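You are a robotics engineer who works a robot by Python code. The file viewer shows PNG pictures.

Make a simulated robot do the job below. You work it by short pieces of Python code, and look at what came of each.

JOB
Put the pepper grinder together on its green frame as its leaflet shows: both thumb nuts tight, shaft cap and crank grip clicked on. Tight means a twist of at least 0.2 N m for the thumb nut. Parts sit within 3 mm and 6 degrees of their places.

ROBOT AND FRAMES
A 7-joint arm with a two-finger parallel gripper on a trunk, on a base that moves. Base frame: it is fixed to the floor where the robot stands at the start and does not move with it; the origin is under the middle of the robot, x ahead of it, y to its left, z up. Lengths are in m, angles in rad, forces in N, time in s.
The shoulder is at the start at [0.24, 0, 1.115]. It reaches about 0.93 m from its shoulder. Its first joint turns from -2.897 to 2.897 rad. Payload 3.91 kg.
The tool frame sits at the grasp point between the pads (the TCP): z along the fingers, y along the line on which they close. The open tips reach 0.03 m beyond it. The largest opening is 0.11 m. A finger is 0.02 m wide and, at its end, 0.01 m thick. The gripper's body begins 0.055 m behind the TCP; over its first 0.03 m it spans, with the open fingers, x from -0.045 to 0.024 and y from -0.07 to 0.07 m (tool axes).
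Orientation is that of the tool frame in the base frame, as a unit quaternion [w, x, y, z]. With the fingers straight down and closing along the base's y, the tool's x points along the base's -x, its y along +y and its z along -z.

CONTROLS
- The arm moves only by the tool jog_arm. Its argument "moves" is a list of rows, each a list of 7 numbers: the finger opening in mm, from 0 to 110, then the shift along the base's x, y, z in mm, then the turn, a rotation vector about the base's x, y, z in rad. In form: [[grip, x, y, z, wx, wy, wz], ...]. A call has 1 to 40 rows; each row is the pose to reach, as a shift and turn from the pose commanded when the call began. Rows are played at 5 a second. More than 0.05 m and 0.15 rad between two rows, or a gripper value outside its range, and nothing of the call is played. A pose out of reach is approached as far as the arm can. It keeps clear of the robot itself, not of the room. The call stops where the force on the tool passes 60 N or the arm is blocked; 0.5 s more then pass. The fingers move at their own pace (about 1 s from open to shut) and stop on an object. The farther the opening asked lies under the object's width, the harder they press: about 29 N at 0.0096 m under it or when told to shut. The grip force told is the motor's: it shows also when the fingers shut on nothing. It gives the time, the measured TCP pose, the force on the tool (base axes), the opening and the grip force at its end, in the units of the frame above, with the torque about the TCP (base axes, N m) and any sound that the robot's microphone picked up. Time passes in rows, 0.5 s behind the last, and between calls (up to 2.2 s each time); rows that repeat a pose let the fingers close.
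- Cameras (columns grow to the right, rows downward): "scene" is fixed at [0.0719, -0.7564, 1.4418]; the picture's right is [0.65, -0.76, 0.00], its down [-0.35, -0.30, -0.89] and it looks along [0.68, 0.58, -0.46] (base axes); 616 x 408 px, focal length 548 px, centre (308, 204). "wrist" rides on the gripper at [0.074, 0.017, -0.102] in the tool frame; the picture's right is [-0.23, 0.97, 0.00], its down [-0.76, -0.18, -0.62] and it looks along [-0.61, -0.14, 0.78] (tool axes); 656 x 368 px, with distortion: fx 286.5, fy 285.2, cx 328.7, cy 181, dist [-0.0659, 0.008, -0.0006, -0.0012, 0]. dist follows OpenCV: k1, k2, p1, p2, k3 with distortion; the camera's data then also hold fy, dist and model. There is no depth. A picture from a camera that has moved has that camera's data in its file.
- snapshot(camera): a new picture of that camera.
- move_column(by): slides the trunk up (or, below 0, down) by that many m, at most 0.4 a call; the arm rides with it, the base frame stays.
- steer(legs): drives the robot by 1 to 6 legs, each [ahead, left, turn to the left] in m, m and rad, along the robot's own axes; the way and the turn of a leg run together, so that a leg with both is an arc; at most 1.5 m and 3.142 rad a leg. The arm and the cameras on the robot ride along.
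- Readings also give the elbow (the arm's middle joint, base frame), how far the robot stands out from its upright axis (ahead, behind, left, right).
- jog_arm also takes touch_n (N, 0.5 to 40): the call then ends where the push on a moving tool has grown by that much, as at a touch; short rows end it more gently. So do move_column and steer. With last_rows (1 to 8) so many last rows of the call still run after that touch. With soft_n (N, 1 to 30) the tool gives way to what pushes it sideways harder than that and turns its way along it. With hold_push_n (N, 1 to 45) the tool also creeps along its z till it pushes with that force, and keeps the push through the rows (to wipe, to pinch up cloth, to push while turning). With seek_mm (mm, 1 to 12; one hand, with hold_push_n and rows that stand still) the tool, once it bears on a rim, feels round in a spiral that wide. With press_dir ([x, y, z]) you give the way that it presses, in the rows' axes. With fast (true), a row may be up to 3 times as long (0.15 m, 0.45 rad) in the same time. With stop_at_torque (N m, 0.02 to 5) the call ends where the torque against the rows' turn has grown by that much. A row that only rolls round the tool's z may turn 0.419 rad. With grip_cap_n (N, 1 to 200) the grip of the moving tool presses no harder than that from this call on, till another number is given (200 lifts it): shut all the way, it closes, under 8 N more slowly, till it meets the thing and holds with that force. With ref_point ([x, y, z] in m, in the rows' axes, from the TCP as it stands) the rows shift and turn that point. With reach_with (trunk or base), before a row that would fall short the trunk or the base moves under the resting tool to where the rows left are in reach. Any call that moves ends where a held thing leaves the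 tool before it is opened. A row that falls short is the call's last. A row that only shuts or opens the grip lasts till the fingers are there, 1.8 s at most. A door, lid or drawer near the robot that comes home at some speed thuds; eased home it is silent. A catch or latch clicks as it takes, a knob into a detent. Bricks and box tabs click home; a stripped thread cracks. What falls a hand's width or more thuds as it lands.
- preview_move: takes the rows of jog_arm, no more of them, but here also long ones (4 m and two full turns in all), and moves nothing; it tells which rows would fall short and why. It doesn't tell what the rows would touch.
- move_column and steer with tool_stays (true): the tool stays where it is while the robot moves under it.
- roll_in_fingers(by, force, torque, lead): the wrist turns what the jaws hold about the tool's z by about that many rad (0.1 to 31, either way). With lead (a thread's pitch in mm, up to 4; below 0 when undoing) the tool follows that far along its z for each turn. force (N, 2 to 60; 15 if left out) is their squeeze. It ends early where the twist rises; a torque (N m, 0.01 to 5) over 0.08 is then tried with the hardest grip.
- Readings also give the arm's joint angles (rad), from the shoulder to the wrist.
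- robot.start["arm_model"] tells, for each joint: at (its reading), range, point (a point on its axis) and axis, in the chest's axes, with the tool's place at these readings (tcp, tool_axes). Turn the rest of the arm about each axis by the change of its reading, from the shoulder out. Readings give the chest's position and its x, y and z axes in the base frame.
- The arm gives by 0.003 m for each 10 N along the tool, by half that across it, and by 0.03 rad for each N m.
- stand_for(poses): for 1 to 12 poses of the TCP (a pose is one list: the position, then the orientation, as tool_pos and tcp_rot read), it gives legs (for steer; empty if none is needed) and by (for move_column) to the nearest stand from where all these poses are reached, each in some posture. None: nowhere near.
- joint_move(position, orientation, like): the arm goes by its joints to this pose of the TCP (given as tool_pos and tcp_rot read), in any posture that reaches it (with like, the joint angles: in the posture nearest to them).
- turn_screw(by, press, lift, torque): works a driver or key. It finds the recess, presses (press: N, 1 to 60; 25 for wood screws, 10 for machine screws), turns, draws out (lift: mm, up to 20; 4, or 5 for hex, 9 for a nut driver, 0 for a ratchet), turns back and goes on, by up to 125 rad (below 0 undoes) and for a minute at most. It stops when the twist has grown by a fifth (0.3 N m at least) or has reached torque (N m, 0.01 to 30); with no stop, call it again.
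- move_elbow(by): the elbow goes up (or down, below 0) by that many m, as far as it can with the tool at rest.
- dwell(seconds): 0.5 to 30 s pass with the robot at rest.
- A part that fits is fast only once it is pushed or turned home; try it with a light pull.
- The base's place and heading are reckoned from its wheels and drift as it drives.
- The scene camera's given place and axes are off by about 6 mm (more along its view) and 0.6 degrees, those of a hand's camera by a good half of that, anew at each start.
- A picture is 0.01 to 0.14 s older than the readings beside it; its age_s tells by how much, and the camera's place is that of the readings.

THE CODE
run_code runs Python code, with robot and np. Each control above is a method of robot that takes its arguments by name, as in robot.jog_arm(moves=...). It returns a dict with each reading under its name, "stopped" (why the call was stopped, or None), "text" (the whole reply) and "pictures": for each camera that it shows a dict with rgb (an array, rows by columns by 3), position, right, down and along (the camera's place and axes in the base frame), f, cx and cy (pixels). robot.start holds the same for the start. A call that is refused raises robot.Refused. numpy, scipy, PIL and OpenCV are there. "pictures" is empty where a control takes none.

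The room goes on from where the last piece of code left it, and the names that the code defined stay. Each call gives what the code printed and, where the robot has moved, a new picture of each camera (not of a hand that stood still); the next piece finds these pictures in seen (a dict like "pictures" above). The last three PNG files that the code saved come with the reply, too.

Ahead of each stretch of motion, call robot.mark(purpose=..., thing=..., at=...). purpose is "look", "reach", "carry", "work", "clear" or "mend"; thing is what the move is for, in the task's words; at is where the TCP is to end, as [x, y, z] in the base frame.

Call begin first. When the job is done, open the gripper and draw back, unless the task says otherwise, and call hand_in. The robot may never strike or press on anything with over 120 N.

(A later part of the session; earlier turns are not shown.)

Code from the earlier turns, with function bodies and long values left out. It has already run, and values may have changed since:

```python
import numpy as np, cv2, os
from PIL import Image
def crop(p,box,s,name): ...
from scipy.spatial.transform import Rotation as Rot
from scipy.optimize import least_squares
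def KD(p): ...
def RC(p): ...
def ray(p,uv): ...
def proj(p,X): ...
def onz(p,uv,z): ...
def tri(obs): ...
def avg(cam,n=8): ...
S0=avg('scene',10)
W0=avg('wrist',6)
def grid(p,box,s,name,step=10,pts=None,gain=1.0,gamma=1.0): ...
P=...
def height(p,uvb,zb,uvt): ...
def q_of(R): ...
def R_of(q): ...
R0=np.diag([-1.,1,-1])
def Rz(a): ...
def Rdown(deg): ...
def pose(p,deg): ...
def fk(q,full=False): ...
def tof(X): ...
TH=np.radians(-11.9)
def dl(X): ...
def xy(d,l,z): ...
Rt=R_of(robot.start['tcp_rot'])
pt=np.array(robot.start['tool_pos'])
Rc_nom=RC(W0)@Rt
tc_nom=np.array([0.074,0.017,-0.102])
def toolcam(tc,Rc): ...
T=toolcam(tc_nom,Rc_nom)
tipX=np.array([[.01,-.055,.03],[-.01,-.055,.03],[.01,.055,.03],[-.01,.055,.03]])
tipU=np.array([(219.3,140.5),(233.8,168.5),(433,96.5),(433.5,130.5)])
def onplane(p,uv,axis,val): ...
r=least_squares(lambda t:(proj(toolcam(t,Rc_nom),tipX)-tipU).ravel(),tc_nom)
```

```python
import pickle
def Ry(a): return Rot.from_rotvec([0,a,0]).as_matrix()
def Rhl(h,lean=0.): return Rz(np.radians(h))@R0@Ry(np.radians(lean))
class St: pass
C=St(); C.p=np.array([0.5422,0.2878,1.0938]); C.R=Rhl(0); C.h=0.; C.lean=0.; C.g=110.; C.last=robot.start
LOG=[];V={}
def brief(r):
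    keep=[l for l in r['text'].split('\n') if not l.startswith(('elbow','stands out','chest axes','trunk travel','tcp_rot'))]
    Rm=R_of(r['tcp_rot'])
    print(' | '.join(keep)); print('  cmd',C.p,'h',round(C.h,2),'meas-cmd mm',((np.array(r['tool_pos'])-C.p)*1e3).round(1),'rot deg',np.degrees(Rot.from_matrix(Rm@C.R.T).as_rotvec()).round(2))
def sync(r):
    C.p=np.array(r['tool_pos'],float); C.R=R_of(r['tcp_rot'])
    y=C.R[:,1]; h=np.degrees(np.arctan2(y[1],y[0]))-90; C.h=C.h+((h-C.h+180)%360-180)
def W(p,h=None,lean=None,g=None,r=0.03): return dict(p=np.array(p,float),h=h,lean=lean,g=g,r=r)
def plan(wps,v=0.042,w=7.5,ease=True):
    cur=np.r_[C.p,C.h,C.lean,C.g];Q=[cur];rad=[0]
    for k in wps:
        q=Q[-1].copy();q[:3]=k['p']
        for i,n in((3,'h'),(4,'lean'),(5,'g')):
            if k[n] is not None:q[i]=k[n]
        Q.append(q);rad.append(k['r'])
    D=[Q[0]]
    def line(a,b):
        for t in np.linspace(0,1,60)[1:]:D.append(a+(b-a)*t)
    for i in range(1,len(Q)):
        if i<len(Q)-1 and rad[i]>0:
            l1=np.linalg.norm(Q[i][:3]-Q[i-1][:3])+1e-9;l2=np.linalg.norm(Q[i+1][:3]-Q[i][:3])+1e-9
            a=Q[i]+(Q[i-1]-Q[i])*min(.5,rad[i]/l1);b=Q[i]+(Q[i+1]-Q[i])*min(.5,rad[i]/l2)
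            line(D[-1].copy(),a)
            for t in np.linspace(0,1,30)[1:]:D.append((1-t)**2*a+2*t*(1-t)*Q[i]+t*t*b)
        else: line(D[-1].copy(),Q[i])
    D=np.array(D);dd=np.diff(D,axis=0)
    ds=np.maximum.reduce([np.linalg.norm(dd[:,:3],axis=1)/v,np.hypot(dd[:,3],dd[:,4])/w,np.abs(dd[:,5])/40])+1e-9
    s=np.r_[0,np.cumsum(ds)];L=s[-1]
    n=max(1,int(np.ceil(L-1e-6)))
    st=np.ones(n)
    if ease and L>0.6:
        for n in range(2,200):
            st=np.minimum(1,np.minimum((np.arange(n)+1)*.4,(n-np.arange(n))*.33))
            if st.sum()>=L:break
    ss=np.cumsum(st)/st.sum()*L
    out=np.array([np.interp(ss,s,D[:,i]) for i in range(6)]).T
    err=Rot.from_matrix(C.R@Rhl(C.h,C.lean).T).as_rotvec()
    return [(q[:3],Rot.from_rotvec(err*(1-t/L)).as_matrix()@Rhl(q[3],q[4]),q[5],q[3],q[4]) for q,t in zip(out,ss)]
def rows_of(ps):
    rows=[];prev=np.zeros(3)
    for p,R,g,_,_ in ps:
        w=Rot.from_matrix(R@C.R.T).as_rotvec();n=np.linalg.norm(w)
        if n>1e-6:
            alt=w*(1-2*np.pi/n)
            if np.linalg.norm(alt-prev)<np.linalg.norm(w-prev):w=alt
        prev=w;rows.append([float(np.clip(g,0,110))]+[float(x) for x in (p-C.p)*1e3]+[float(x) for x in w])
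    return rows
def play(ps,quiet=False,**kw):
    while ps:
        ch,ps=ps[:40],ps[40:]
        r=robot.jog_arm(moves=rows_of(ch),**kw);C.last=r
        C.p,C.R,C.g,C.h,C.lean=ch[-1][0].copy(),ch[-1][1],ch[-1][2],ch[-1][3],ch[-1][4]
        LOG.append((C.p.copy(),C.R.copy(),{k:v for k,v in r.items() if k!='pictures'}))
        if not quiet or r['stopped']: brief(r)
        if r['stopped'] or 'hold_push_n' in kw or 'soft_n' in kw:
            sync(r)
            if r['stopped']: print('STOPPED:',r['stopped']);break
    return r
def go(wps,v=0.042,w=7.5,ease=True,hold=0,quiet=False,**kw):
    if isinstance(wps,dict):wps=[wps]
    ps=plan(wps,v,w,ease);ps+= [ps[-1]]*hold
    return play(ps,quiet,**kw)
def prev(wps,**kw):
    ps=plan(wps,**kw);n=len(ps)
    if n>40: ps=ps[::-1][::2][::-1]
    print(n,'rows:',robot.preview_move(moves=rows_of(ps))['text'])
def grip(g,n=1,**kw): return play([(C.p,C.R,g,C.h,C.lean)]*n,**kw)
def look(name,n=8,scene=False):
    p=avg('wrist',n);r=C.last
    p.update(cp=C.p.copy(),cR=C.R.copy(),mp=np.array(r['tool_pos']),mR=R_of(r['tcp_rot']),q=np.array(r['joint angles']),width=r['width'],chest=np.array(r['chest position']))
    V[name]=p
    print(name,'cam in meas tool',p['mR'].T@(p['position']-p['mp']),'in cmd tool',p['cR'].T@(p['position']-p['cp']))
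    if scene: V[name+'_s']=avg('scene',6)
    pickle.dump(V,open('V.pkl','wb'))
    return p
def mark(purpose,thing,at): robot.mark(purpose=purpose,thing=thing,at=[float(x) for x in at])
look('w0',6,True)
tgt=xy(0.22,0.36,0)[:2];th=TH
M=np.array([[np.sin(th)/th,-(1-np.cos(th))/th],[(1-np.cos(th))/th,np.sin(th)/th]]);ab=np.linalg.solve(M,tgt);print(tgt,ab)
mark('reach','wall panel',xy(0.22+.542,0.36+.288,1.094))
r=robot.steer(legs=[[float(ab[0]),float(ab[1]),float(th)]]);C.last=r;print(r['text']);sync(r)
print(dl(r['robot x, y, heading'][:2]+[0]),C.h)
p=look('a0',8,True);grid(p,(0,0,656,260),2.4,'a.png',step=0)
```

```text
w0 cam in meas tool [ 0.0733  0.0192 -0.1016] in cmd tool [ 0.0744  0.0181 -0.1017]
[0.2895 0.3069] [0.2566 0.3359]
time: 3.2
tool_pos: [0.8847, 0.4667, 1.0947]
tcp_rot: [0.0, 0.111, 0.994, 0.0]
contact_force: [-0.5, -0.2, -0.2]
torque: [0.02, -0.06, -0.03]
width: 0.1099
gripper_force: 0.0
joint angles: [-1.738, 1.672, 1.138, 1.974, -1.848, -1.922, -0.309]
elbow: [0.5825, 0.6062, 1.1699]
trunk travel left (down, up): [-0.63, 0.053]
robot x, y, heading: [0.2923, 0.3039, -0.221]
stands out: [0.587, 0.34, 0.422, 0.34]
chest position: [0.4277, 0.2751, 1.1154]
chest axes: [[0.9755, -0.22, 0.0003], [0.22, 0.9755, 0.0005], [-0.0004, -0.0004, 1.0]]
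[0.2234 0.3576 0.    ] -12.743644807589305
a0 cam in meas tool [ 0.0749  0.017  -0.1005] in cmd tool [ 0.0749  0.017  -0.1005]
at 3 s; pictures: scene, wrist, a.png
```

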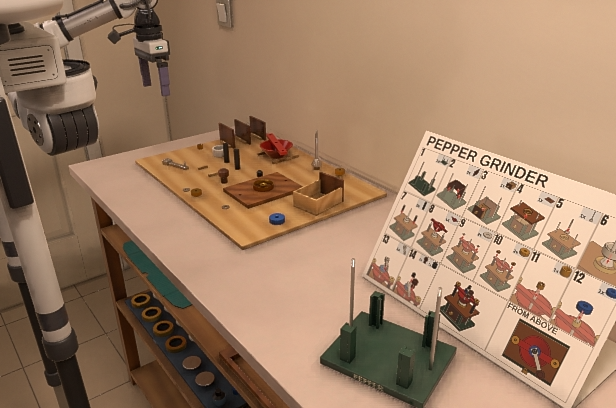

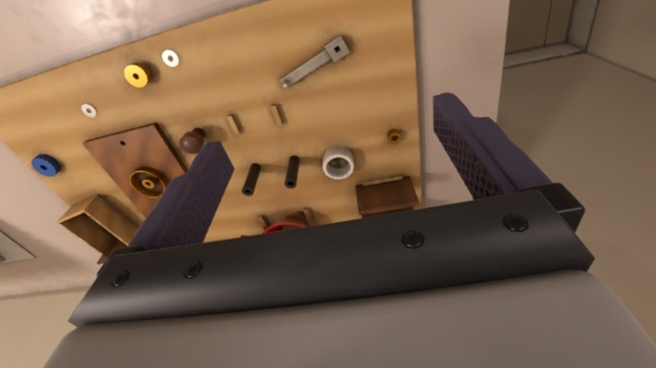

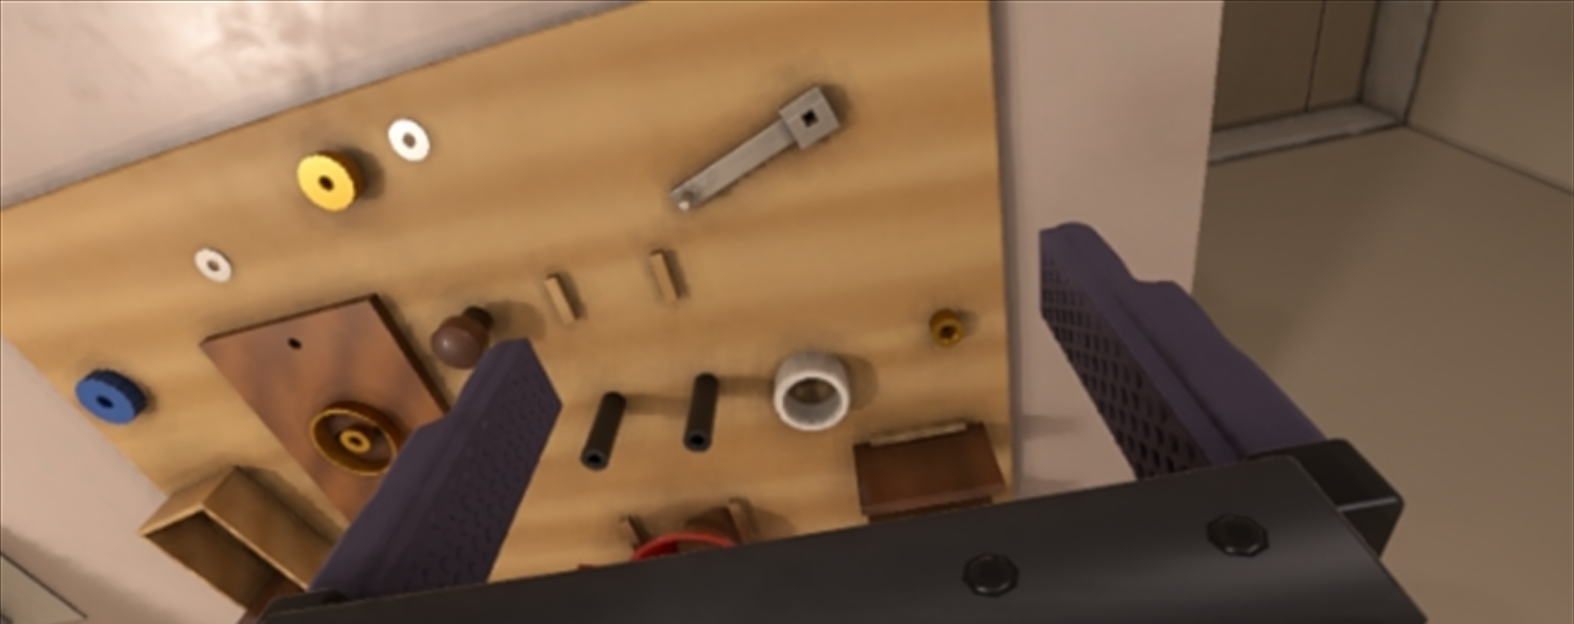

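```python
C.p=V['a0']['position']-C.R@np.array([.0744,.0181,-.1017]); print(C.p)
mark('reach','wall panel',xy(1.10,.655,.91))
A1=W(xy(.93,.655,1.05),-60,8,60);A2=W(xy(1.04,.655,.995),-100,15,30)
prev([A1,A2,W(xy(1.102,.652,.905),-100,15,30)])
go(A1);p=look('a1',8,True);grid(p,(0,0,656,260),2.4,'a.png',step=0)
go(A2);p=look('a2',8,True);grid(p,(0,0,656,260),2.4,'b.png',step=0)
```

```text
[0.884  0.4657 1.0935]
16 rows: every row is in reach
time: 5.8 | tool_pos: [1.0459, 0.4524, 1.0503] | contact_force: [0.4, -0.1, 0.5] | torque: [0.02, 0.0, 0.01] | width: 0.0652 | gripper_force: 0.0 | joint angles: [-1.306, 1.822, 1.484, 1.487, -1.733, -1.791, 0.63] | joints allow a turn about the tool's z of: [2.269, -3.665] | robot x, y, heading: [0.2926, 0.3041, -0.221] | chest position: [0.4284, 0.275, 1.1152]
  cmd [1.0451 0.4492 1.05  ] h -60.0 meas-cmd mm [0.8 3.2 0.3] rot deg [0.05 0.04 0.14]
a1 cam in meas tool [ 0.0747  0.0173 -0.1017] in cmd tool [ 0.077   0.0195 -0.1018]
time: 8.1 | tool_pos: [1.1524, 0.4277, 0.995] | contact_force: [-0.3, -0.2, 0.1] | torque: [0.03, -0.01, 0.01] | width: 0.0344 | gripper_force: 0.1 | joint angles: [-1.026, 1.751, 1.606, 1.204, -1.494, -1.658, 1.363] | joints allow a turn about the tool's z of: [1.571, -4.363] | robot x, y, heading: [0.2926, 0.3041, -0.221] | chest position: [0.4298, 0.2754, 1.1145]
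  cmd [1.1527 0.4265 0.995 ] h -100.0 meas-cmd mm [-0.3  1.2  0. ] rot deg [ 0.08 -0.05 -0.23]
a2 cam in meas tool [ 0.0748  0.0173 -0.1029] in cmd tool [ 0.0757  0.0169 -0.1027]
at 8 s; pictures: scene, wrist, a.png, b.png
```

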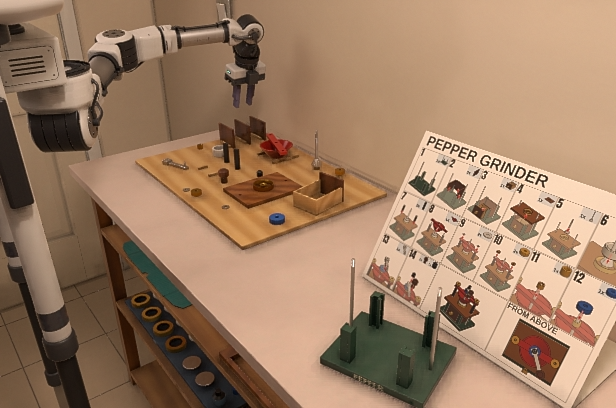

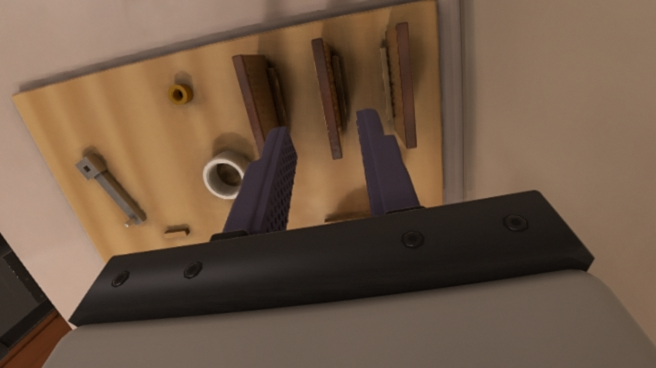

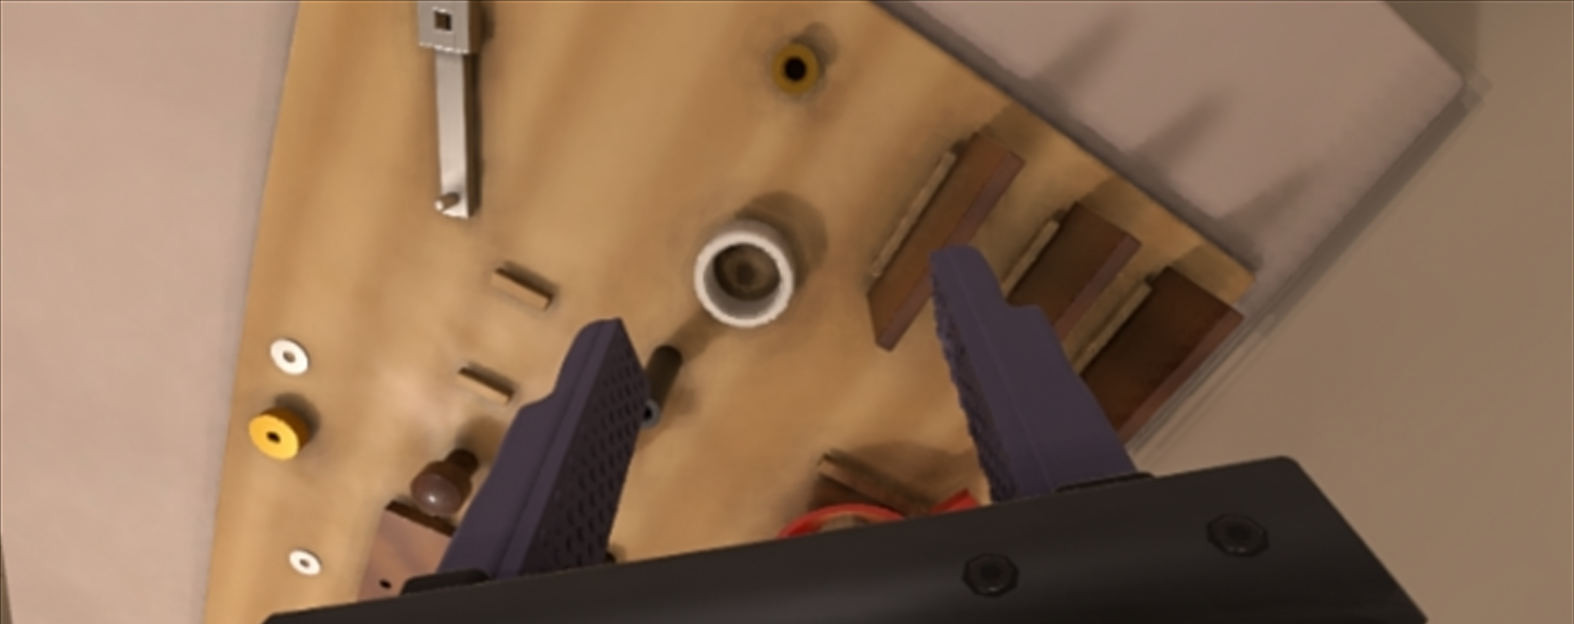

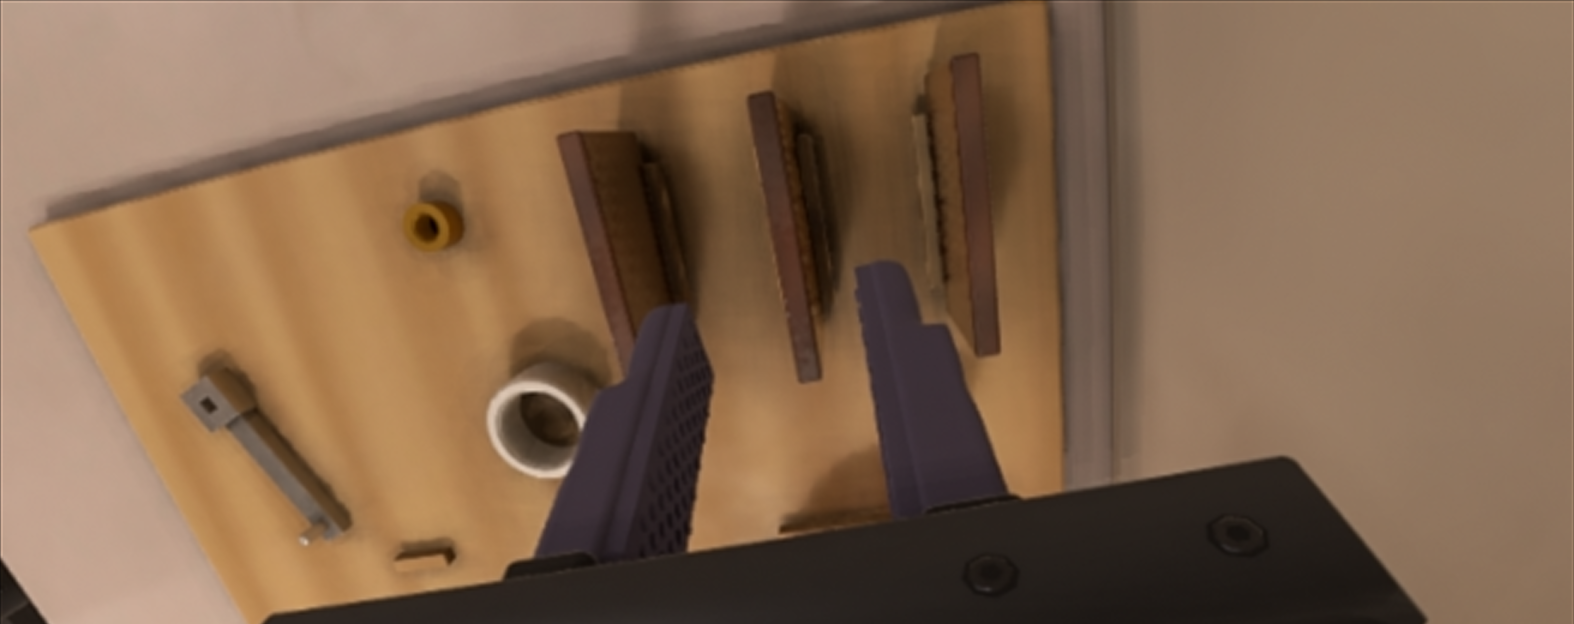

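```python
grid(V['a2'],(220,0,480,180),6,'a.png',step=10,gamma=.65)
grid(V['a1'],(350,0,630,200),5,'b.png',step=10,gamma=.65)
grid(V['a0'],(270,0,450,230),6,'c.png',step=10,gamma=.65)
```

```text
at 8 s; pictures: a.png, b.png, c.png
```

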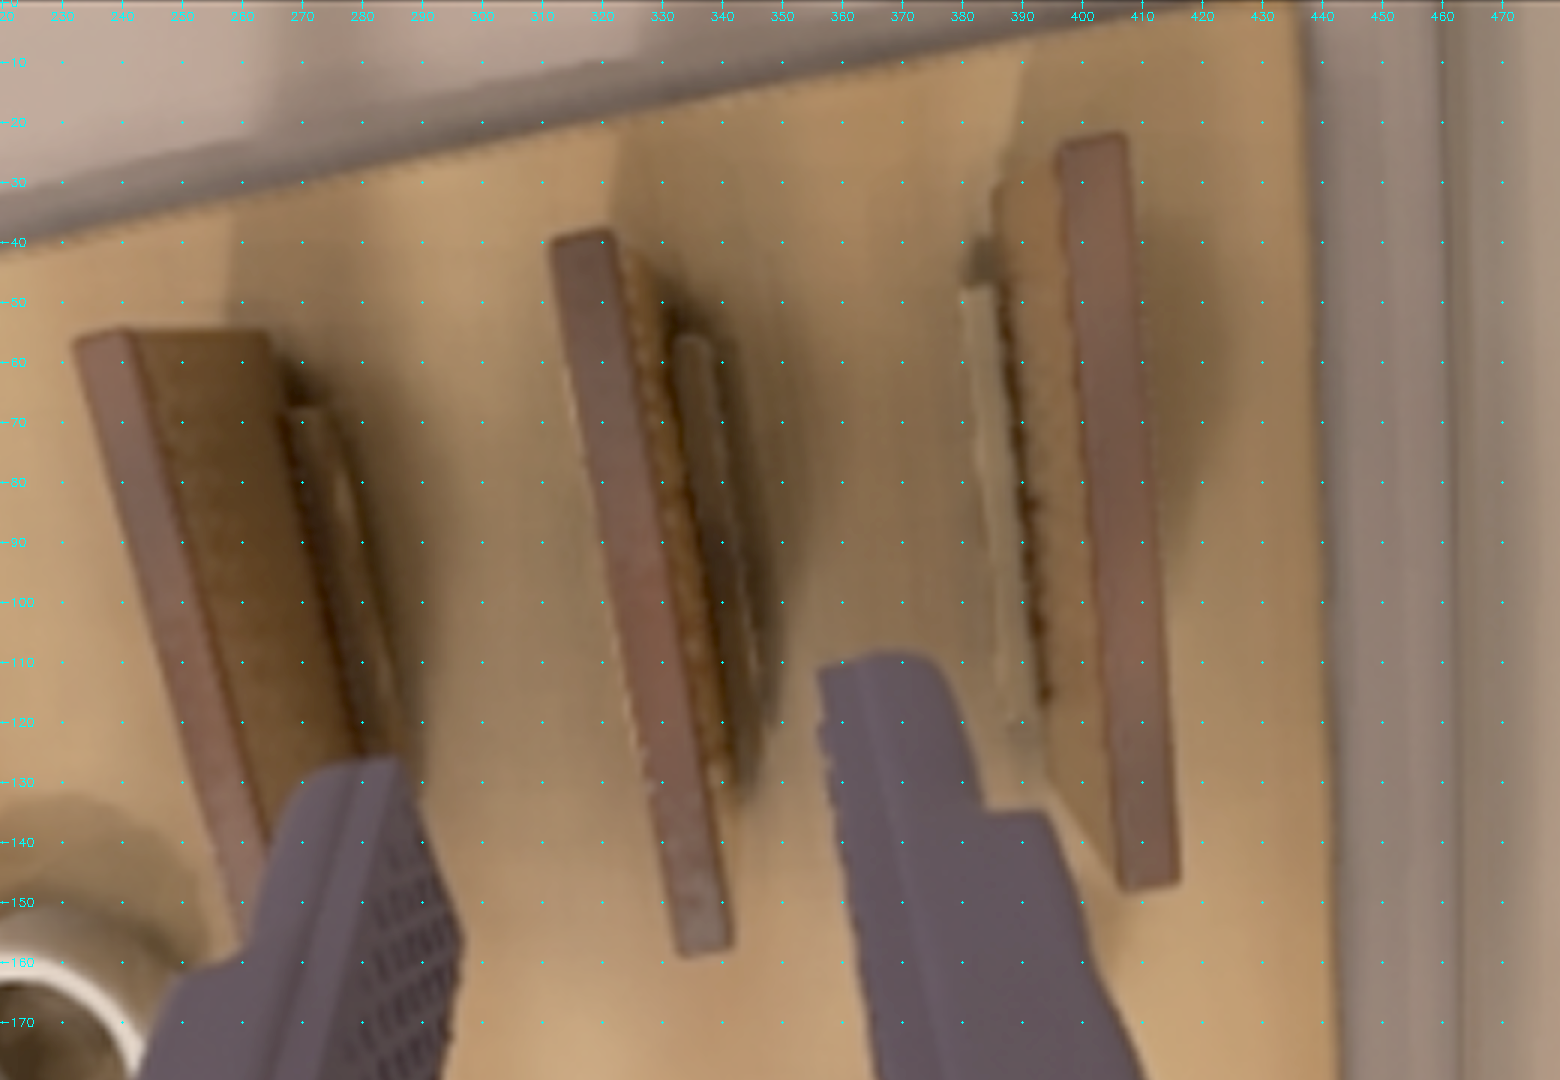

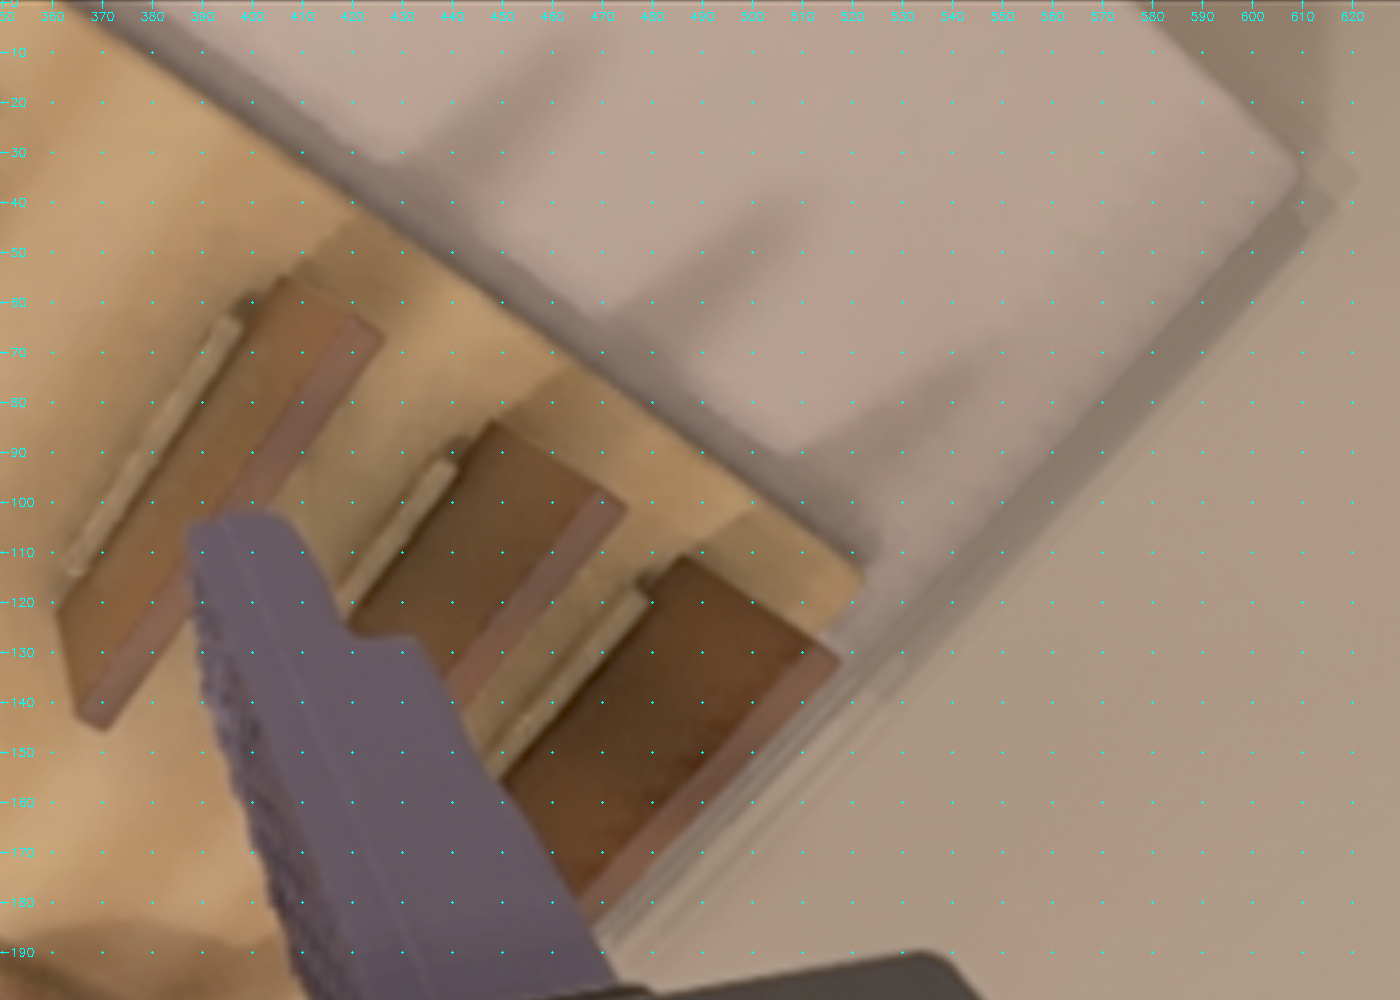

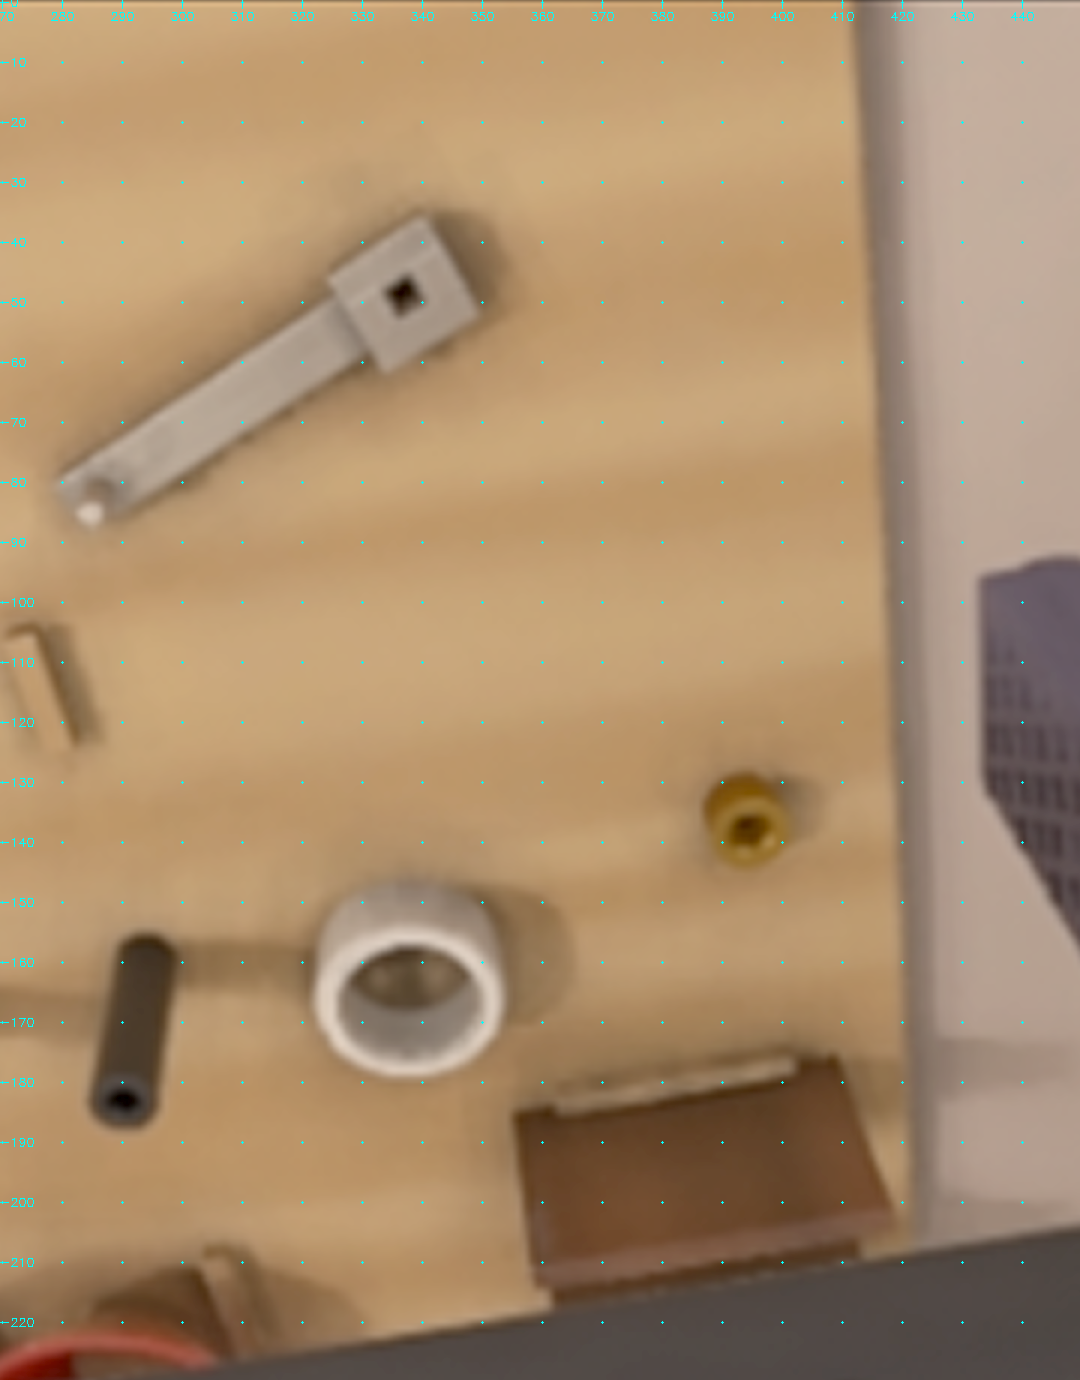

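```python
print(seen['wrist']['position'],V['a2']['position'])
print([ (RC(V[k])@V[k]['mR']).round(4)[2] for k in('w0','a0','a1','a2')])
Rc_nom=RC(dict(zip(('right','down','along'),np.mean([RC(V[k])@V[k]['mR'] for k in('w0','a0','a1','a2')],0))))
tc_nom=np.array([.0744,.0174,-.1018])
MT=St();MT.t=tc_nom.copy();MT.R=Rc_nom.copy()
def toolpose(v):
    R=RC(v).T@Rc_nom; return v['position']-R@tc_nom,R
def mkcam(p,R,t=None,Rc=None):
    t=MT.t if t is None else t;Rc=MT.R if Rc is None else Rc
    return toolcam(p+R@t,Rc@R.T)
def fproj(c,X):
    Xc=(np.atleast_2d(X)-c['position'])@np.array([c['right'],c['down'],c['along']]).T
    x=Xc[:,0]/Xc[:,2];y=Xc[:,1]/Xc[:,2];r2=x*x+y*y;k=c.get('dist',np.zeros(5))
    f=1+k[0]*r2+k[1]*r2*r2
    xd=x*f+2*k[2]*x*y+k[3]*(r2+2*x*x);yd=y*f+k[2]*(r2+2*y*y)+2*k[3]*x*y
    return np.c_[c['f']*xd+c['cx'],c.get('fy',c['f'])*yd+c['cy']]
def cam(name):
    v=V[name]
    if name.endswith('_s'): 
        c=dict(SC);c['rgb']=v['rgb'];return c
    p,R=toolpose(v)
    if 'adj' in v: p=p+v['adj'][:3];R=Rot.from_rotvec(v['adj'][3:]).as_matrix()@R
    c=mkcam(p,R);c['rgb']=v['rgb'];c['tp']=p;c['tR']=R;return c
SC={k:S0[k] for k in('position','right','down','along','f','cx','cy')}
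def tiles(items,half=12,s=10,name='a.png',cols=6,gamma=.7):
    ims=[]
    for it in items:
        n,uv=it[0],it[1];x0=int(round(uv[0]))-half;y0=int(round(uv[1]))-half
        im=grid(V[n],(x0,y0,x0+2*half+1,y0+2*half+1),s,None,step=5,gamma=gamma,pts=it[2] if len(it)>2 else None)
        cv2.putText(im,n,(5,im.shape[0]-6),0,.5,(255,255,0),1);ims.append(im)
    while len(ims)%cols: ims.append(ims[0]*0)
    Image.fromarray(np.vstack([np.hstack(ims[i:i+cols]) for i in range(0,len(ims),cols)])).save(name)
tiles([('a0',(170,58)),('a1',(120,148)),('a0',(88,110)),('a1',(127,234)),('a0',(136,76)),('a1',(114,182)),('a0',(337,48)),('a1',(184,8)),('a2',(86,168)),('a0',(394,137)),('a1',(331,28)),('a2',(178,94)),('a0',(285,85)),('a1',(184,85)),('a2',(127,224)),('a0',(122,143)),('a1',(160,243)),('a2',(12,96)),('a1',(386,104)),('a1',(258,133)),('a1',(271,156)),('a2',(356,111)),('a2',(286,126)),('a2',(297,156))])
```

```text
[1.1774 0.4694 1.1138] [1.1774 0.4694 1.1138]
[array([-0.6069, -0.1426,  0.7819]), array([-0.6078, -0.1411,  0.7815]), array([-0.6062, -0.141 ,  0.7827]), array([-0.6069, -0.1414,  0.7821])]
at 8 s; pictures: a.png
```

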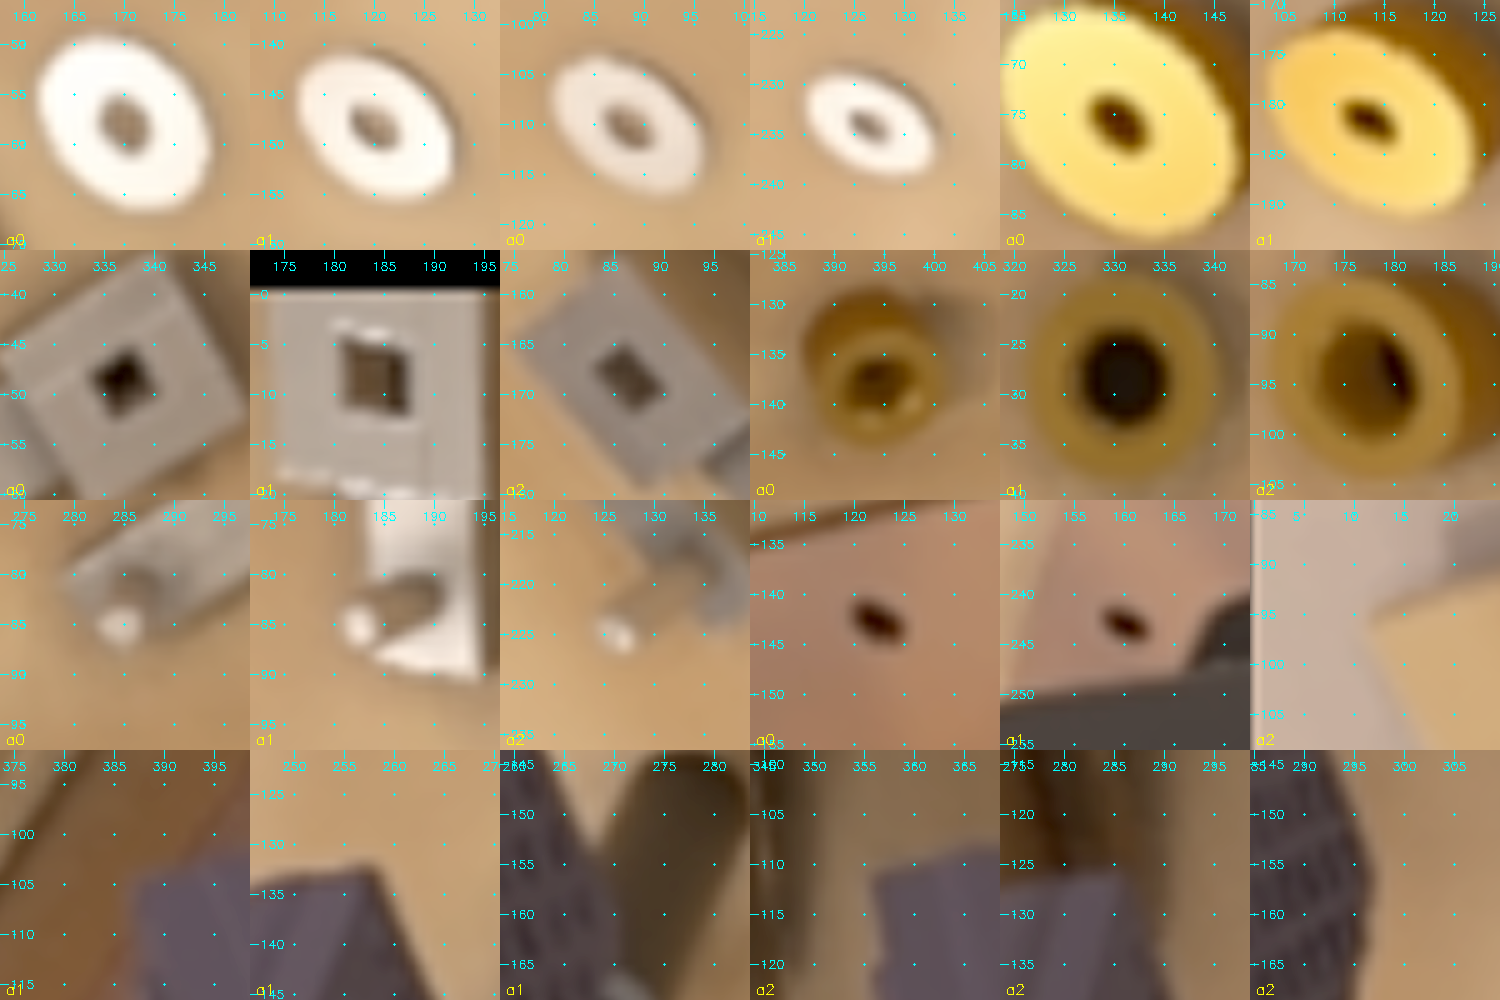

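```python
OBS={}
def ob(pt,**kw):
    OBS.setdefault(pt,{}).update(kw)
ob('A.wa1',a0=(170.1,58.1),a1=(120.1,148.5),w0=(367.5,211))
ob('A.wa2',a0=(88.4,110.2),a1=(126.5,234.0))
ob('A.nut1',a0=(135.6,76.0),a1=(113.5,181.6))
ob('A.hub',a0=(336.9,48.8),a1=(184.1,8.2),a2=(86.3,168.2))
ob('A.bush',a0=(394.2,138.2),a1=(331,28.3),a2=(177.3,94.3))
ob('A.pin',a0=(284.5,85.2),a1=(182.5,85.3),a2=(126,225))
ob('A.deckh',a0=(122.3,142.9),a1=(160.2,243.1))
ob('A.w1a',a0=(418.8,204),a1=(426.5,67.3),a2=(241.3,54.2))
ob('A.w1b',a0=(358.5,214),a1=(370.3,146))
ob('A.w2a',a1=(475,101.2),a2=(321.8,37.7))
ob('A.w3a',a1=(517.8,131.8),a2=(407.4,21.4))
del OBS['A.wa1']['w0']
FING=[(0.1099,-1,1,(219.3,140.5)),(0.1099,-1,-1,(233.8,168.5)),(0.1099,1,1,(433,96.5)),(0.1099,1,-1,(433.5,130.5)),
      (0.060,1,1,(386.8,103.7)),(0.060,-1,1,(258.3,131.7)),(0.030,1,1,(355.8,110.9)),(0.030,-1,1,(286,125.5)),(0.030,-1,-1,(297.2,156))]
PT={}
def BA(prefix=None,sp=.0006,sr=.001,verbose=True,fix=False):
    names=[k for k in OBS if len(OBS[k])>=2 and (prefix is None or k.startswith(prefix))]
    views=sorted({v for k in names for v in OBS[k] if not v.endswith('_s')})
    tp={v:toolpose(V[v]) for v in views}
    X0=np.array([tri([(cam(v),np.array(uv,float)) for v,uv in OBS[k].items()])[0] for k in names])
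    nv=len(views)
    def un(x):
        t=tc_nom+x[:3];Rc=Rc_nom@Rot.from_rotvec(x[3:6]).as_matrix()
        if fix:t,Rc=MT.t,MT.R
        return t,Rc,x[6:9],x[9:9+6*nv].reshape(nv,6),x[9+6*nv:].reshape(-1,3)
    def res(x,detail=False):
        t,Rc,fg,ad,X=un(x)
        cs={v:mkcam(tp[v][0]+ad[i,:3],Rot.from_rotvec(ad[i,3:]).as_matrix()@tp[v][1],t,Rc) for i,v in enumerate(views)}
        e=[(k,v,fproj(cs[v],X[j])[0]-uv) for j,k in enumerate(names) for v,uv in OBS[k].items() if v in cs]
        T=toolcam(t,Rc)
        f=[fproj(T,[sx*(.01+fg[0]),sy*(w/2+fg[1]),.03+fg[2]])[0]-uv for w,sy,sx,uv in FING]
        if detail:return e,f
        return np.r_[np.ravel([a[2] for a in e])/.3,np.ravel(f)/.5,x[:3]/.003,x[3:6]/.007,fg/[.001,.001,.0015],(ad/([sp]*3+[sr]*3)).ravel()]
    r=least_squares(res,np.r_[np.zeros(9+6*nv),X0.ravel()],x_scale=1e-3,loss='soft_l1',f_scale=2.)
    t,Rc,fg,ad,X=un(r.x);MT.t,MT.R=t,Rc
    if not fix: MT.fg=fg
    for i,v in enumerate(views):V[v]['adj']=ad[i]
    for j,k in enumerate(names):PT[k]=X[j]
    e,f=res(r.x,True)
    sd=np.sqrt(np.diag(np.linalg.pinv(r.jac.T@r.jac)))
    print('mount',t,'rot deg',np.degrees(r.x[3:6]),'sd',sd[:3]*1e3,np.degrees(sd[3:6]),'fg',fg*1e3,'rms',np.sqrt(np.mean([a[2]**2 for a in e])),'frms',np.sqrt(np.mean(np.square(f))))
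    if verbose:
        for i,v in enumerate(views):print(v,(ad[i,:3]*1e3).round(2),np.degrees(ad[i,3:]).round(2))
        for j,k in enumerate(names):print(k,X[j],'sd',(sd[9+6*nv+3*j:][:3]*1e3).round(1))
    print('big',[(a[0],a[1],a[2].round(1)) for a in e if np.abs(a[2]).max()>.8])
    return f
print(np.round(BA(),1))
c=cam('a2');zw=np.mean([PT[k][2] for k in('A.w1a','A.w1b','A.w2a','A.w3a')])
for nm,cs in dict(w2=[(311.4,39.7),(321.8,37.7),(342,157.5),(332.6,159.7)],w3=[(396,23.7),(407.4,21.4),(416.5,146.8),(406.2,148.7)]).items():
    Q=np.array([onz(c,u,zw) for u in cs]);e=(Q[2]+Q[3]-Q[0]-Q[1])/2
    print(nm,Q.mean(0),dl(Q.mean(0)),np.linalg.norm(e),np.degrees(np.arctan2(e[1],e[0])),np.linalg.norm(Q[0]-Q[1]),np.linalg.norm(Q[2]-Q[3]))
for uv in [(461,20),(462,100),(463,170)]: print('edge',dl(onz(c,uv,.826)))
for uv in [(609,35),(540,104)]: print('edge',dl(onz(cam('a1'),uv,.826)))
```

```text
mount [ 0.0762  0.0191 -0.1077] rot deg [0.0918 0.1284 0.3578] sd [0.5845 0.5371 1.728 ] [0.1759 0.1529 0.1272] fg [0.1987 4.1068 1.3904] rms 0.11078442946738618 frms 0.8225120456412531
a0 [0.17 0.63 0.2 ] [ 0.01 -0.   -0.01]
a1 [-0.53 -1.76 -0.05] [-0.02  0.01  0.01]
a2 [ 0.33  0.46 -0.15] [ 0.01 -0.01  0.  ]
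A.wa1 [0.8167 0.2964 0.8566] sd [1.  1.1 2.5]
A.wa2 [0.8158 0.1475 0.8571] sd [1.2 1.7 2.8]
A.nut1 [0.813  0.2518 0.869 ] sd [1.1 1.2 2.5]
A.hub [0.8914 0.4768 0.8658] sd [0.8 0.7 2.1]
A.bush [1.0287 0.4996 0.865 ] sd [0.7 0.7 2. ]
A.pin [0.8995 0.4063 0.876 ] sd [0.8 0.7 2.1]
A.deckh [0.8717 0.1564 0.8652] sd [1.1 1.6 2.6]
A.w1a [1.1146 0.4986 0.9127] sd [0.6 0.7 1.9]
A.w1b [1.0961 0.4161 0.9129] sd [0.7 0.8 2.2]
A.w2a [1.1692 0.4864 0.9124] sd [0.6 0.7 2.1]
A.w3a [1.2237 0.4744 0.913 ] sd [1.  0.8 2.4]
big []
[[-0.7 -0.3]
 [-0.2  0.1]
 [ 0.4 -0.9]
 [ 0.2 -0.3]
 [-2.1  1.6]
 [ 1.7 -0.5]
 [ 0.3  0.2]
 [ 0.1  0.2]
 [-0.2  0.3]]
w2 [1.1564 0.4457 0.9128] [1.0397 0.6746 0.9128] 0.08498520983063382 -102.8111132367146 0.006991598131260279 0.007416506528859106
w3 [1.2109 0.4336 0.9128] [1.0955 0.6739 0.9128] 0.08513300836483552 -102.58783401562788 0.0073095058993344324 0.00766973775050375
edge [1.1654 0.7153 0.826 ]
edge [1.1643 0.6428 0.826 ]
edge [1.1646 0.5667 0.826 ]
edge [1.1704 0.853  0.826 ]
edge [1.1631 0.7571 0.826 ]
at 8 s; pictures: none, as the robot has not moved
```

```python
FING=[({0.060:.0652,0.030:.0344}.get(w,w),a,b,c) for w,a,b,c in FING]
print(np.round(BA(sp=.0008),1))
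c=cam('a2');zw=np.mean([PT[k][2] for k in('A.w1a','A.w1b','A.w2a','A.w3a')])
WL={}
for nm,cs in dict(w2=[(311.4,39.7),(321.8,37.7),(342,157.5),(332.6,159.7)],w3=[(396,23.7),(407.4,21.4),(416.5,146.8),(406.2,148.7)]).items():
    Q=np.array([onz(c,u,zw) for u in cs]);e=(Q[2]+Q[3]-Q[0]-Q[1])/2;WL[nm]=(Q.mean(0),np.degrees(np.arctan2(e[1],e[0])))
    print(nm,Q.mean(0),dl(Q.mean(0)),np.linalg.norm(e),np.degrees(np.arctan2(e[1],e[0])),np.linalg.norm(Q[0]-Q[1]),np.linalg.norm(Q[2]-Q[3]))
ztab=PT['A.wa1'][2]-.010
for uv in [(461,20),(462,100),(463,170)]: print('edge',dl(onz(c,uv,ztab)))
for uv in [(609,35),(540,104)]: print('edge',dl(onz(cam('a1'),uv,ztab)))
grid(V['a2_s'],(190,0,300,150),9,'a.png',step=10,gamma=.8)
```

```text
mount [ 0.0722  0.0185 -0.1017] rot deg [-0.0461  0.1229  0.2813] sd [0.5349 0.5224 1.4313] [0.18   0.1561 0.1295] fg [-0.3419  0.8036  0.0568] rms 0.10757294069324397 frms 0.3868349607031309
a0 [ 0.04  0.6  -0.18] [ 0.01  0.   -0.01]
a1 [-0.33 -1.16  0.06] [-0.02  0.    0.  ]
a2 [0.29 0.39 0.12] [ 0.   -0.    0.01]
A.wa1 [0.8198 0.2966 0.8549] sd [1.1 1.2 2.4]
A.wa2 [0.8187 0.1493 0.8554] sd [1.3 1.9 2.7]
A.nut1 [0.8161 0.2525 0.8671] sd [1.2 1.3 2.4]
A.hub [0.8938 0.4747 0.8636] sd [0.9 0.8 2. ]
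A.bush [1.0294 0.497  0.8628] sd [0.8 0.8 1.9]
A.pin [0.9018 0.4051 0.8737] sd [0.9 0.8 1.9]
A.deckh [0.874  0.1582 0.8634] sd [1.2 1.8 2.6]
A.w1a [1.1141 0.496  0.9099] sd [0.7 0.7 1.8]
A.w1b [1.0958 0.4147 0.9103] sd [0.8 0.8 2.1]
A.w2a [1.1678 0.4839 0.9096] sd [0.8 0.8 2. ]
A.w3a [1.2213 0.4721 0.9104] sd [1.1 0.8 2.4]
big []
[[-0.3 -0.4]
 [ 0.3 -0. ]
 [ 0.  -0.9]
 [-0.2 -0.3]
 [ 0.1  1.1]
 [-0.2 -0.1]
 [ 0.   0.2]
 [ 0.3  0.1]
 [-0.   0.2]]
w2 [1.1552 0.444  0.9101] [1.0389 0.6726 0.9101] 0.0834132465611964 -102.83971827393742 0.006863538696181119 0.007281773403451122
w3 [1.2087 0.4321 0.9101] [1.0937 0.672  0.9101] 0.08349431473445111 -102.61415593716912 0.007164656215183976 0.0075185292947008145
edge [1.1547 0.7117 0.8449]
edge [1.1537 0.6456 0.8449]
edge [1.1539 0.5762 0.8449]
edge [1.1515 0.8396 0.8449]
edge [1.1447 0.751  0.8449]
at 8 s; pictures: a.png
```

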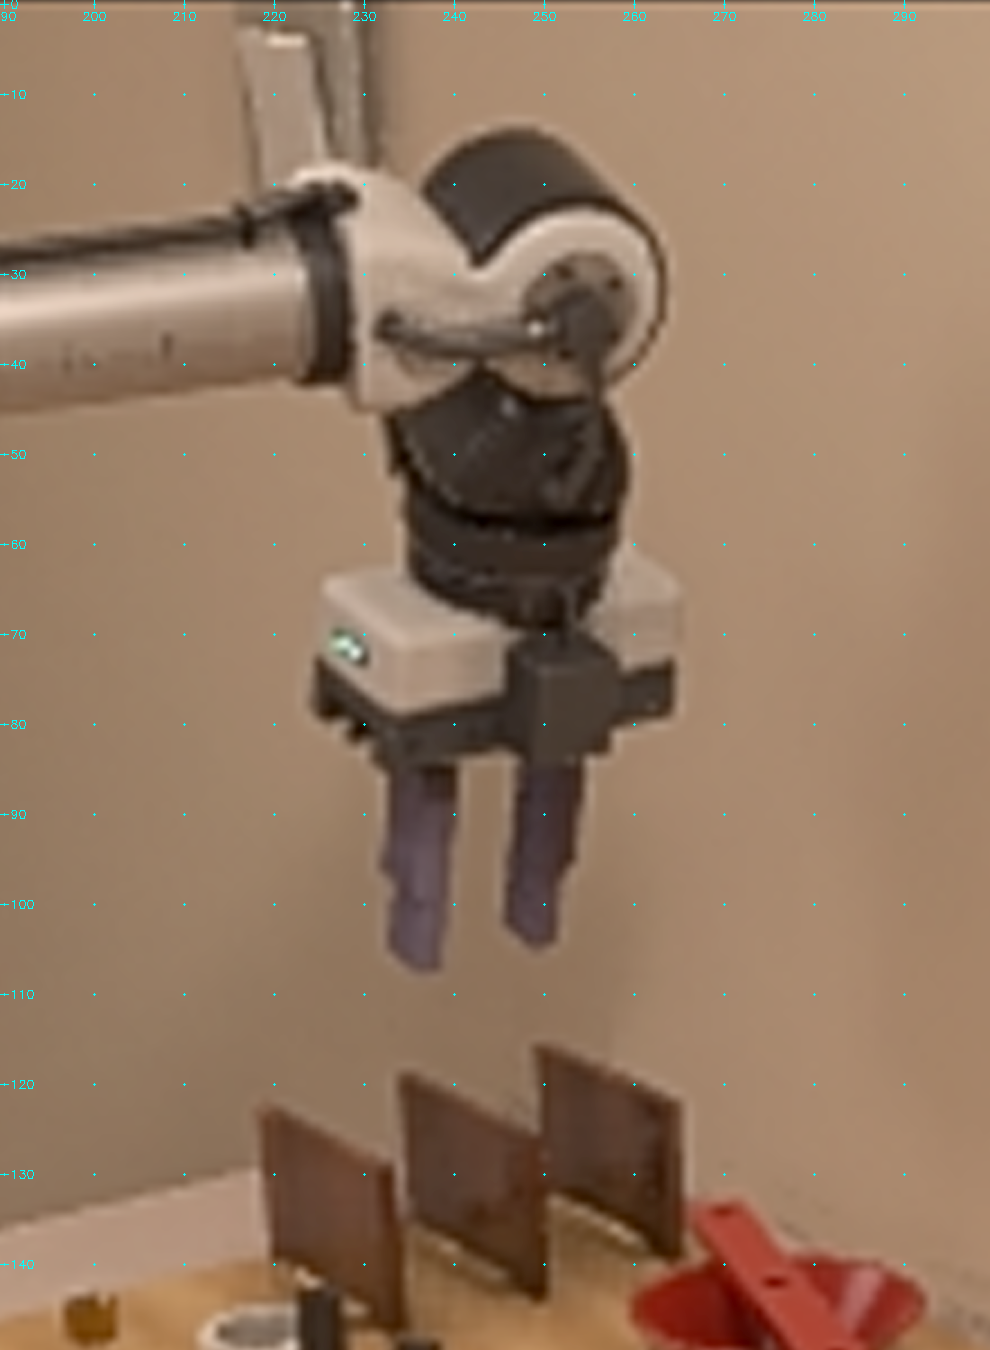

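```python
c=cam('a0')
for uv in [(506,54.5),(566,43)]: print('foot',dl(onz(c,uv,0)))
grid(V['a0'],(480,0,656,120),8,'a.png',step=10,gamma=.6)
grid(V['a0'],(0,200,140,340),8,'b.png',step=10,gamma=.8)
```

```text
foot [1.1553 1.2891 0.    ]
foot [1.1581 1.5324 0.    ]
at 8 s; pictures: a.png, b.png
```

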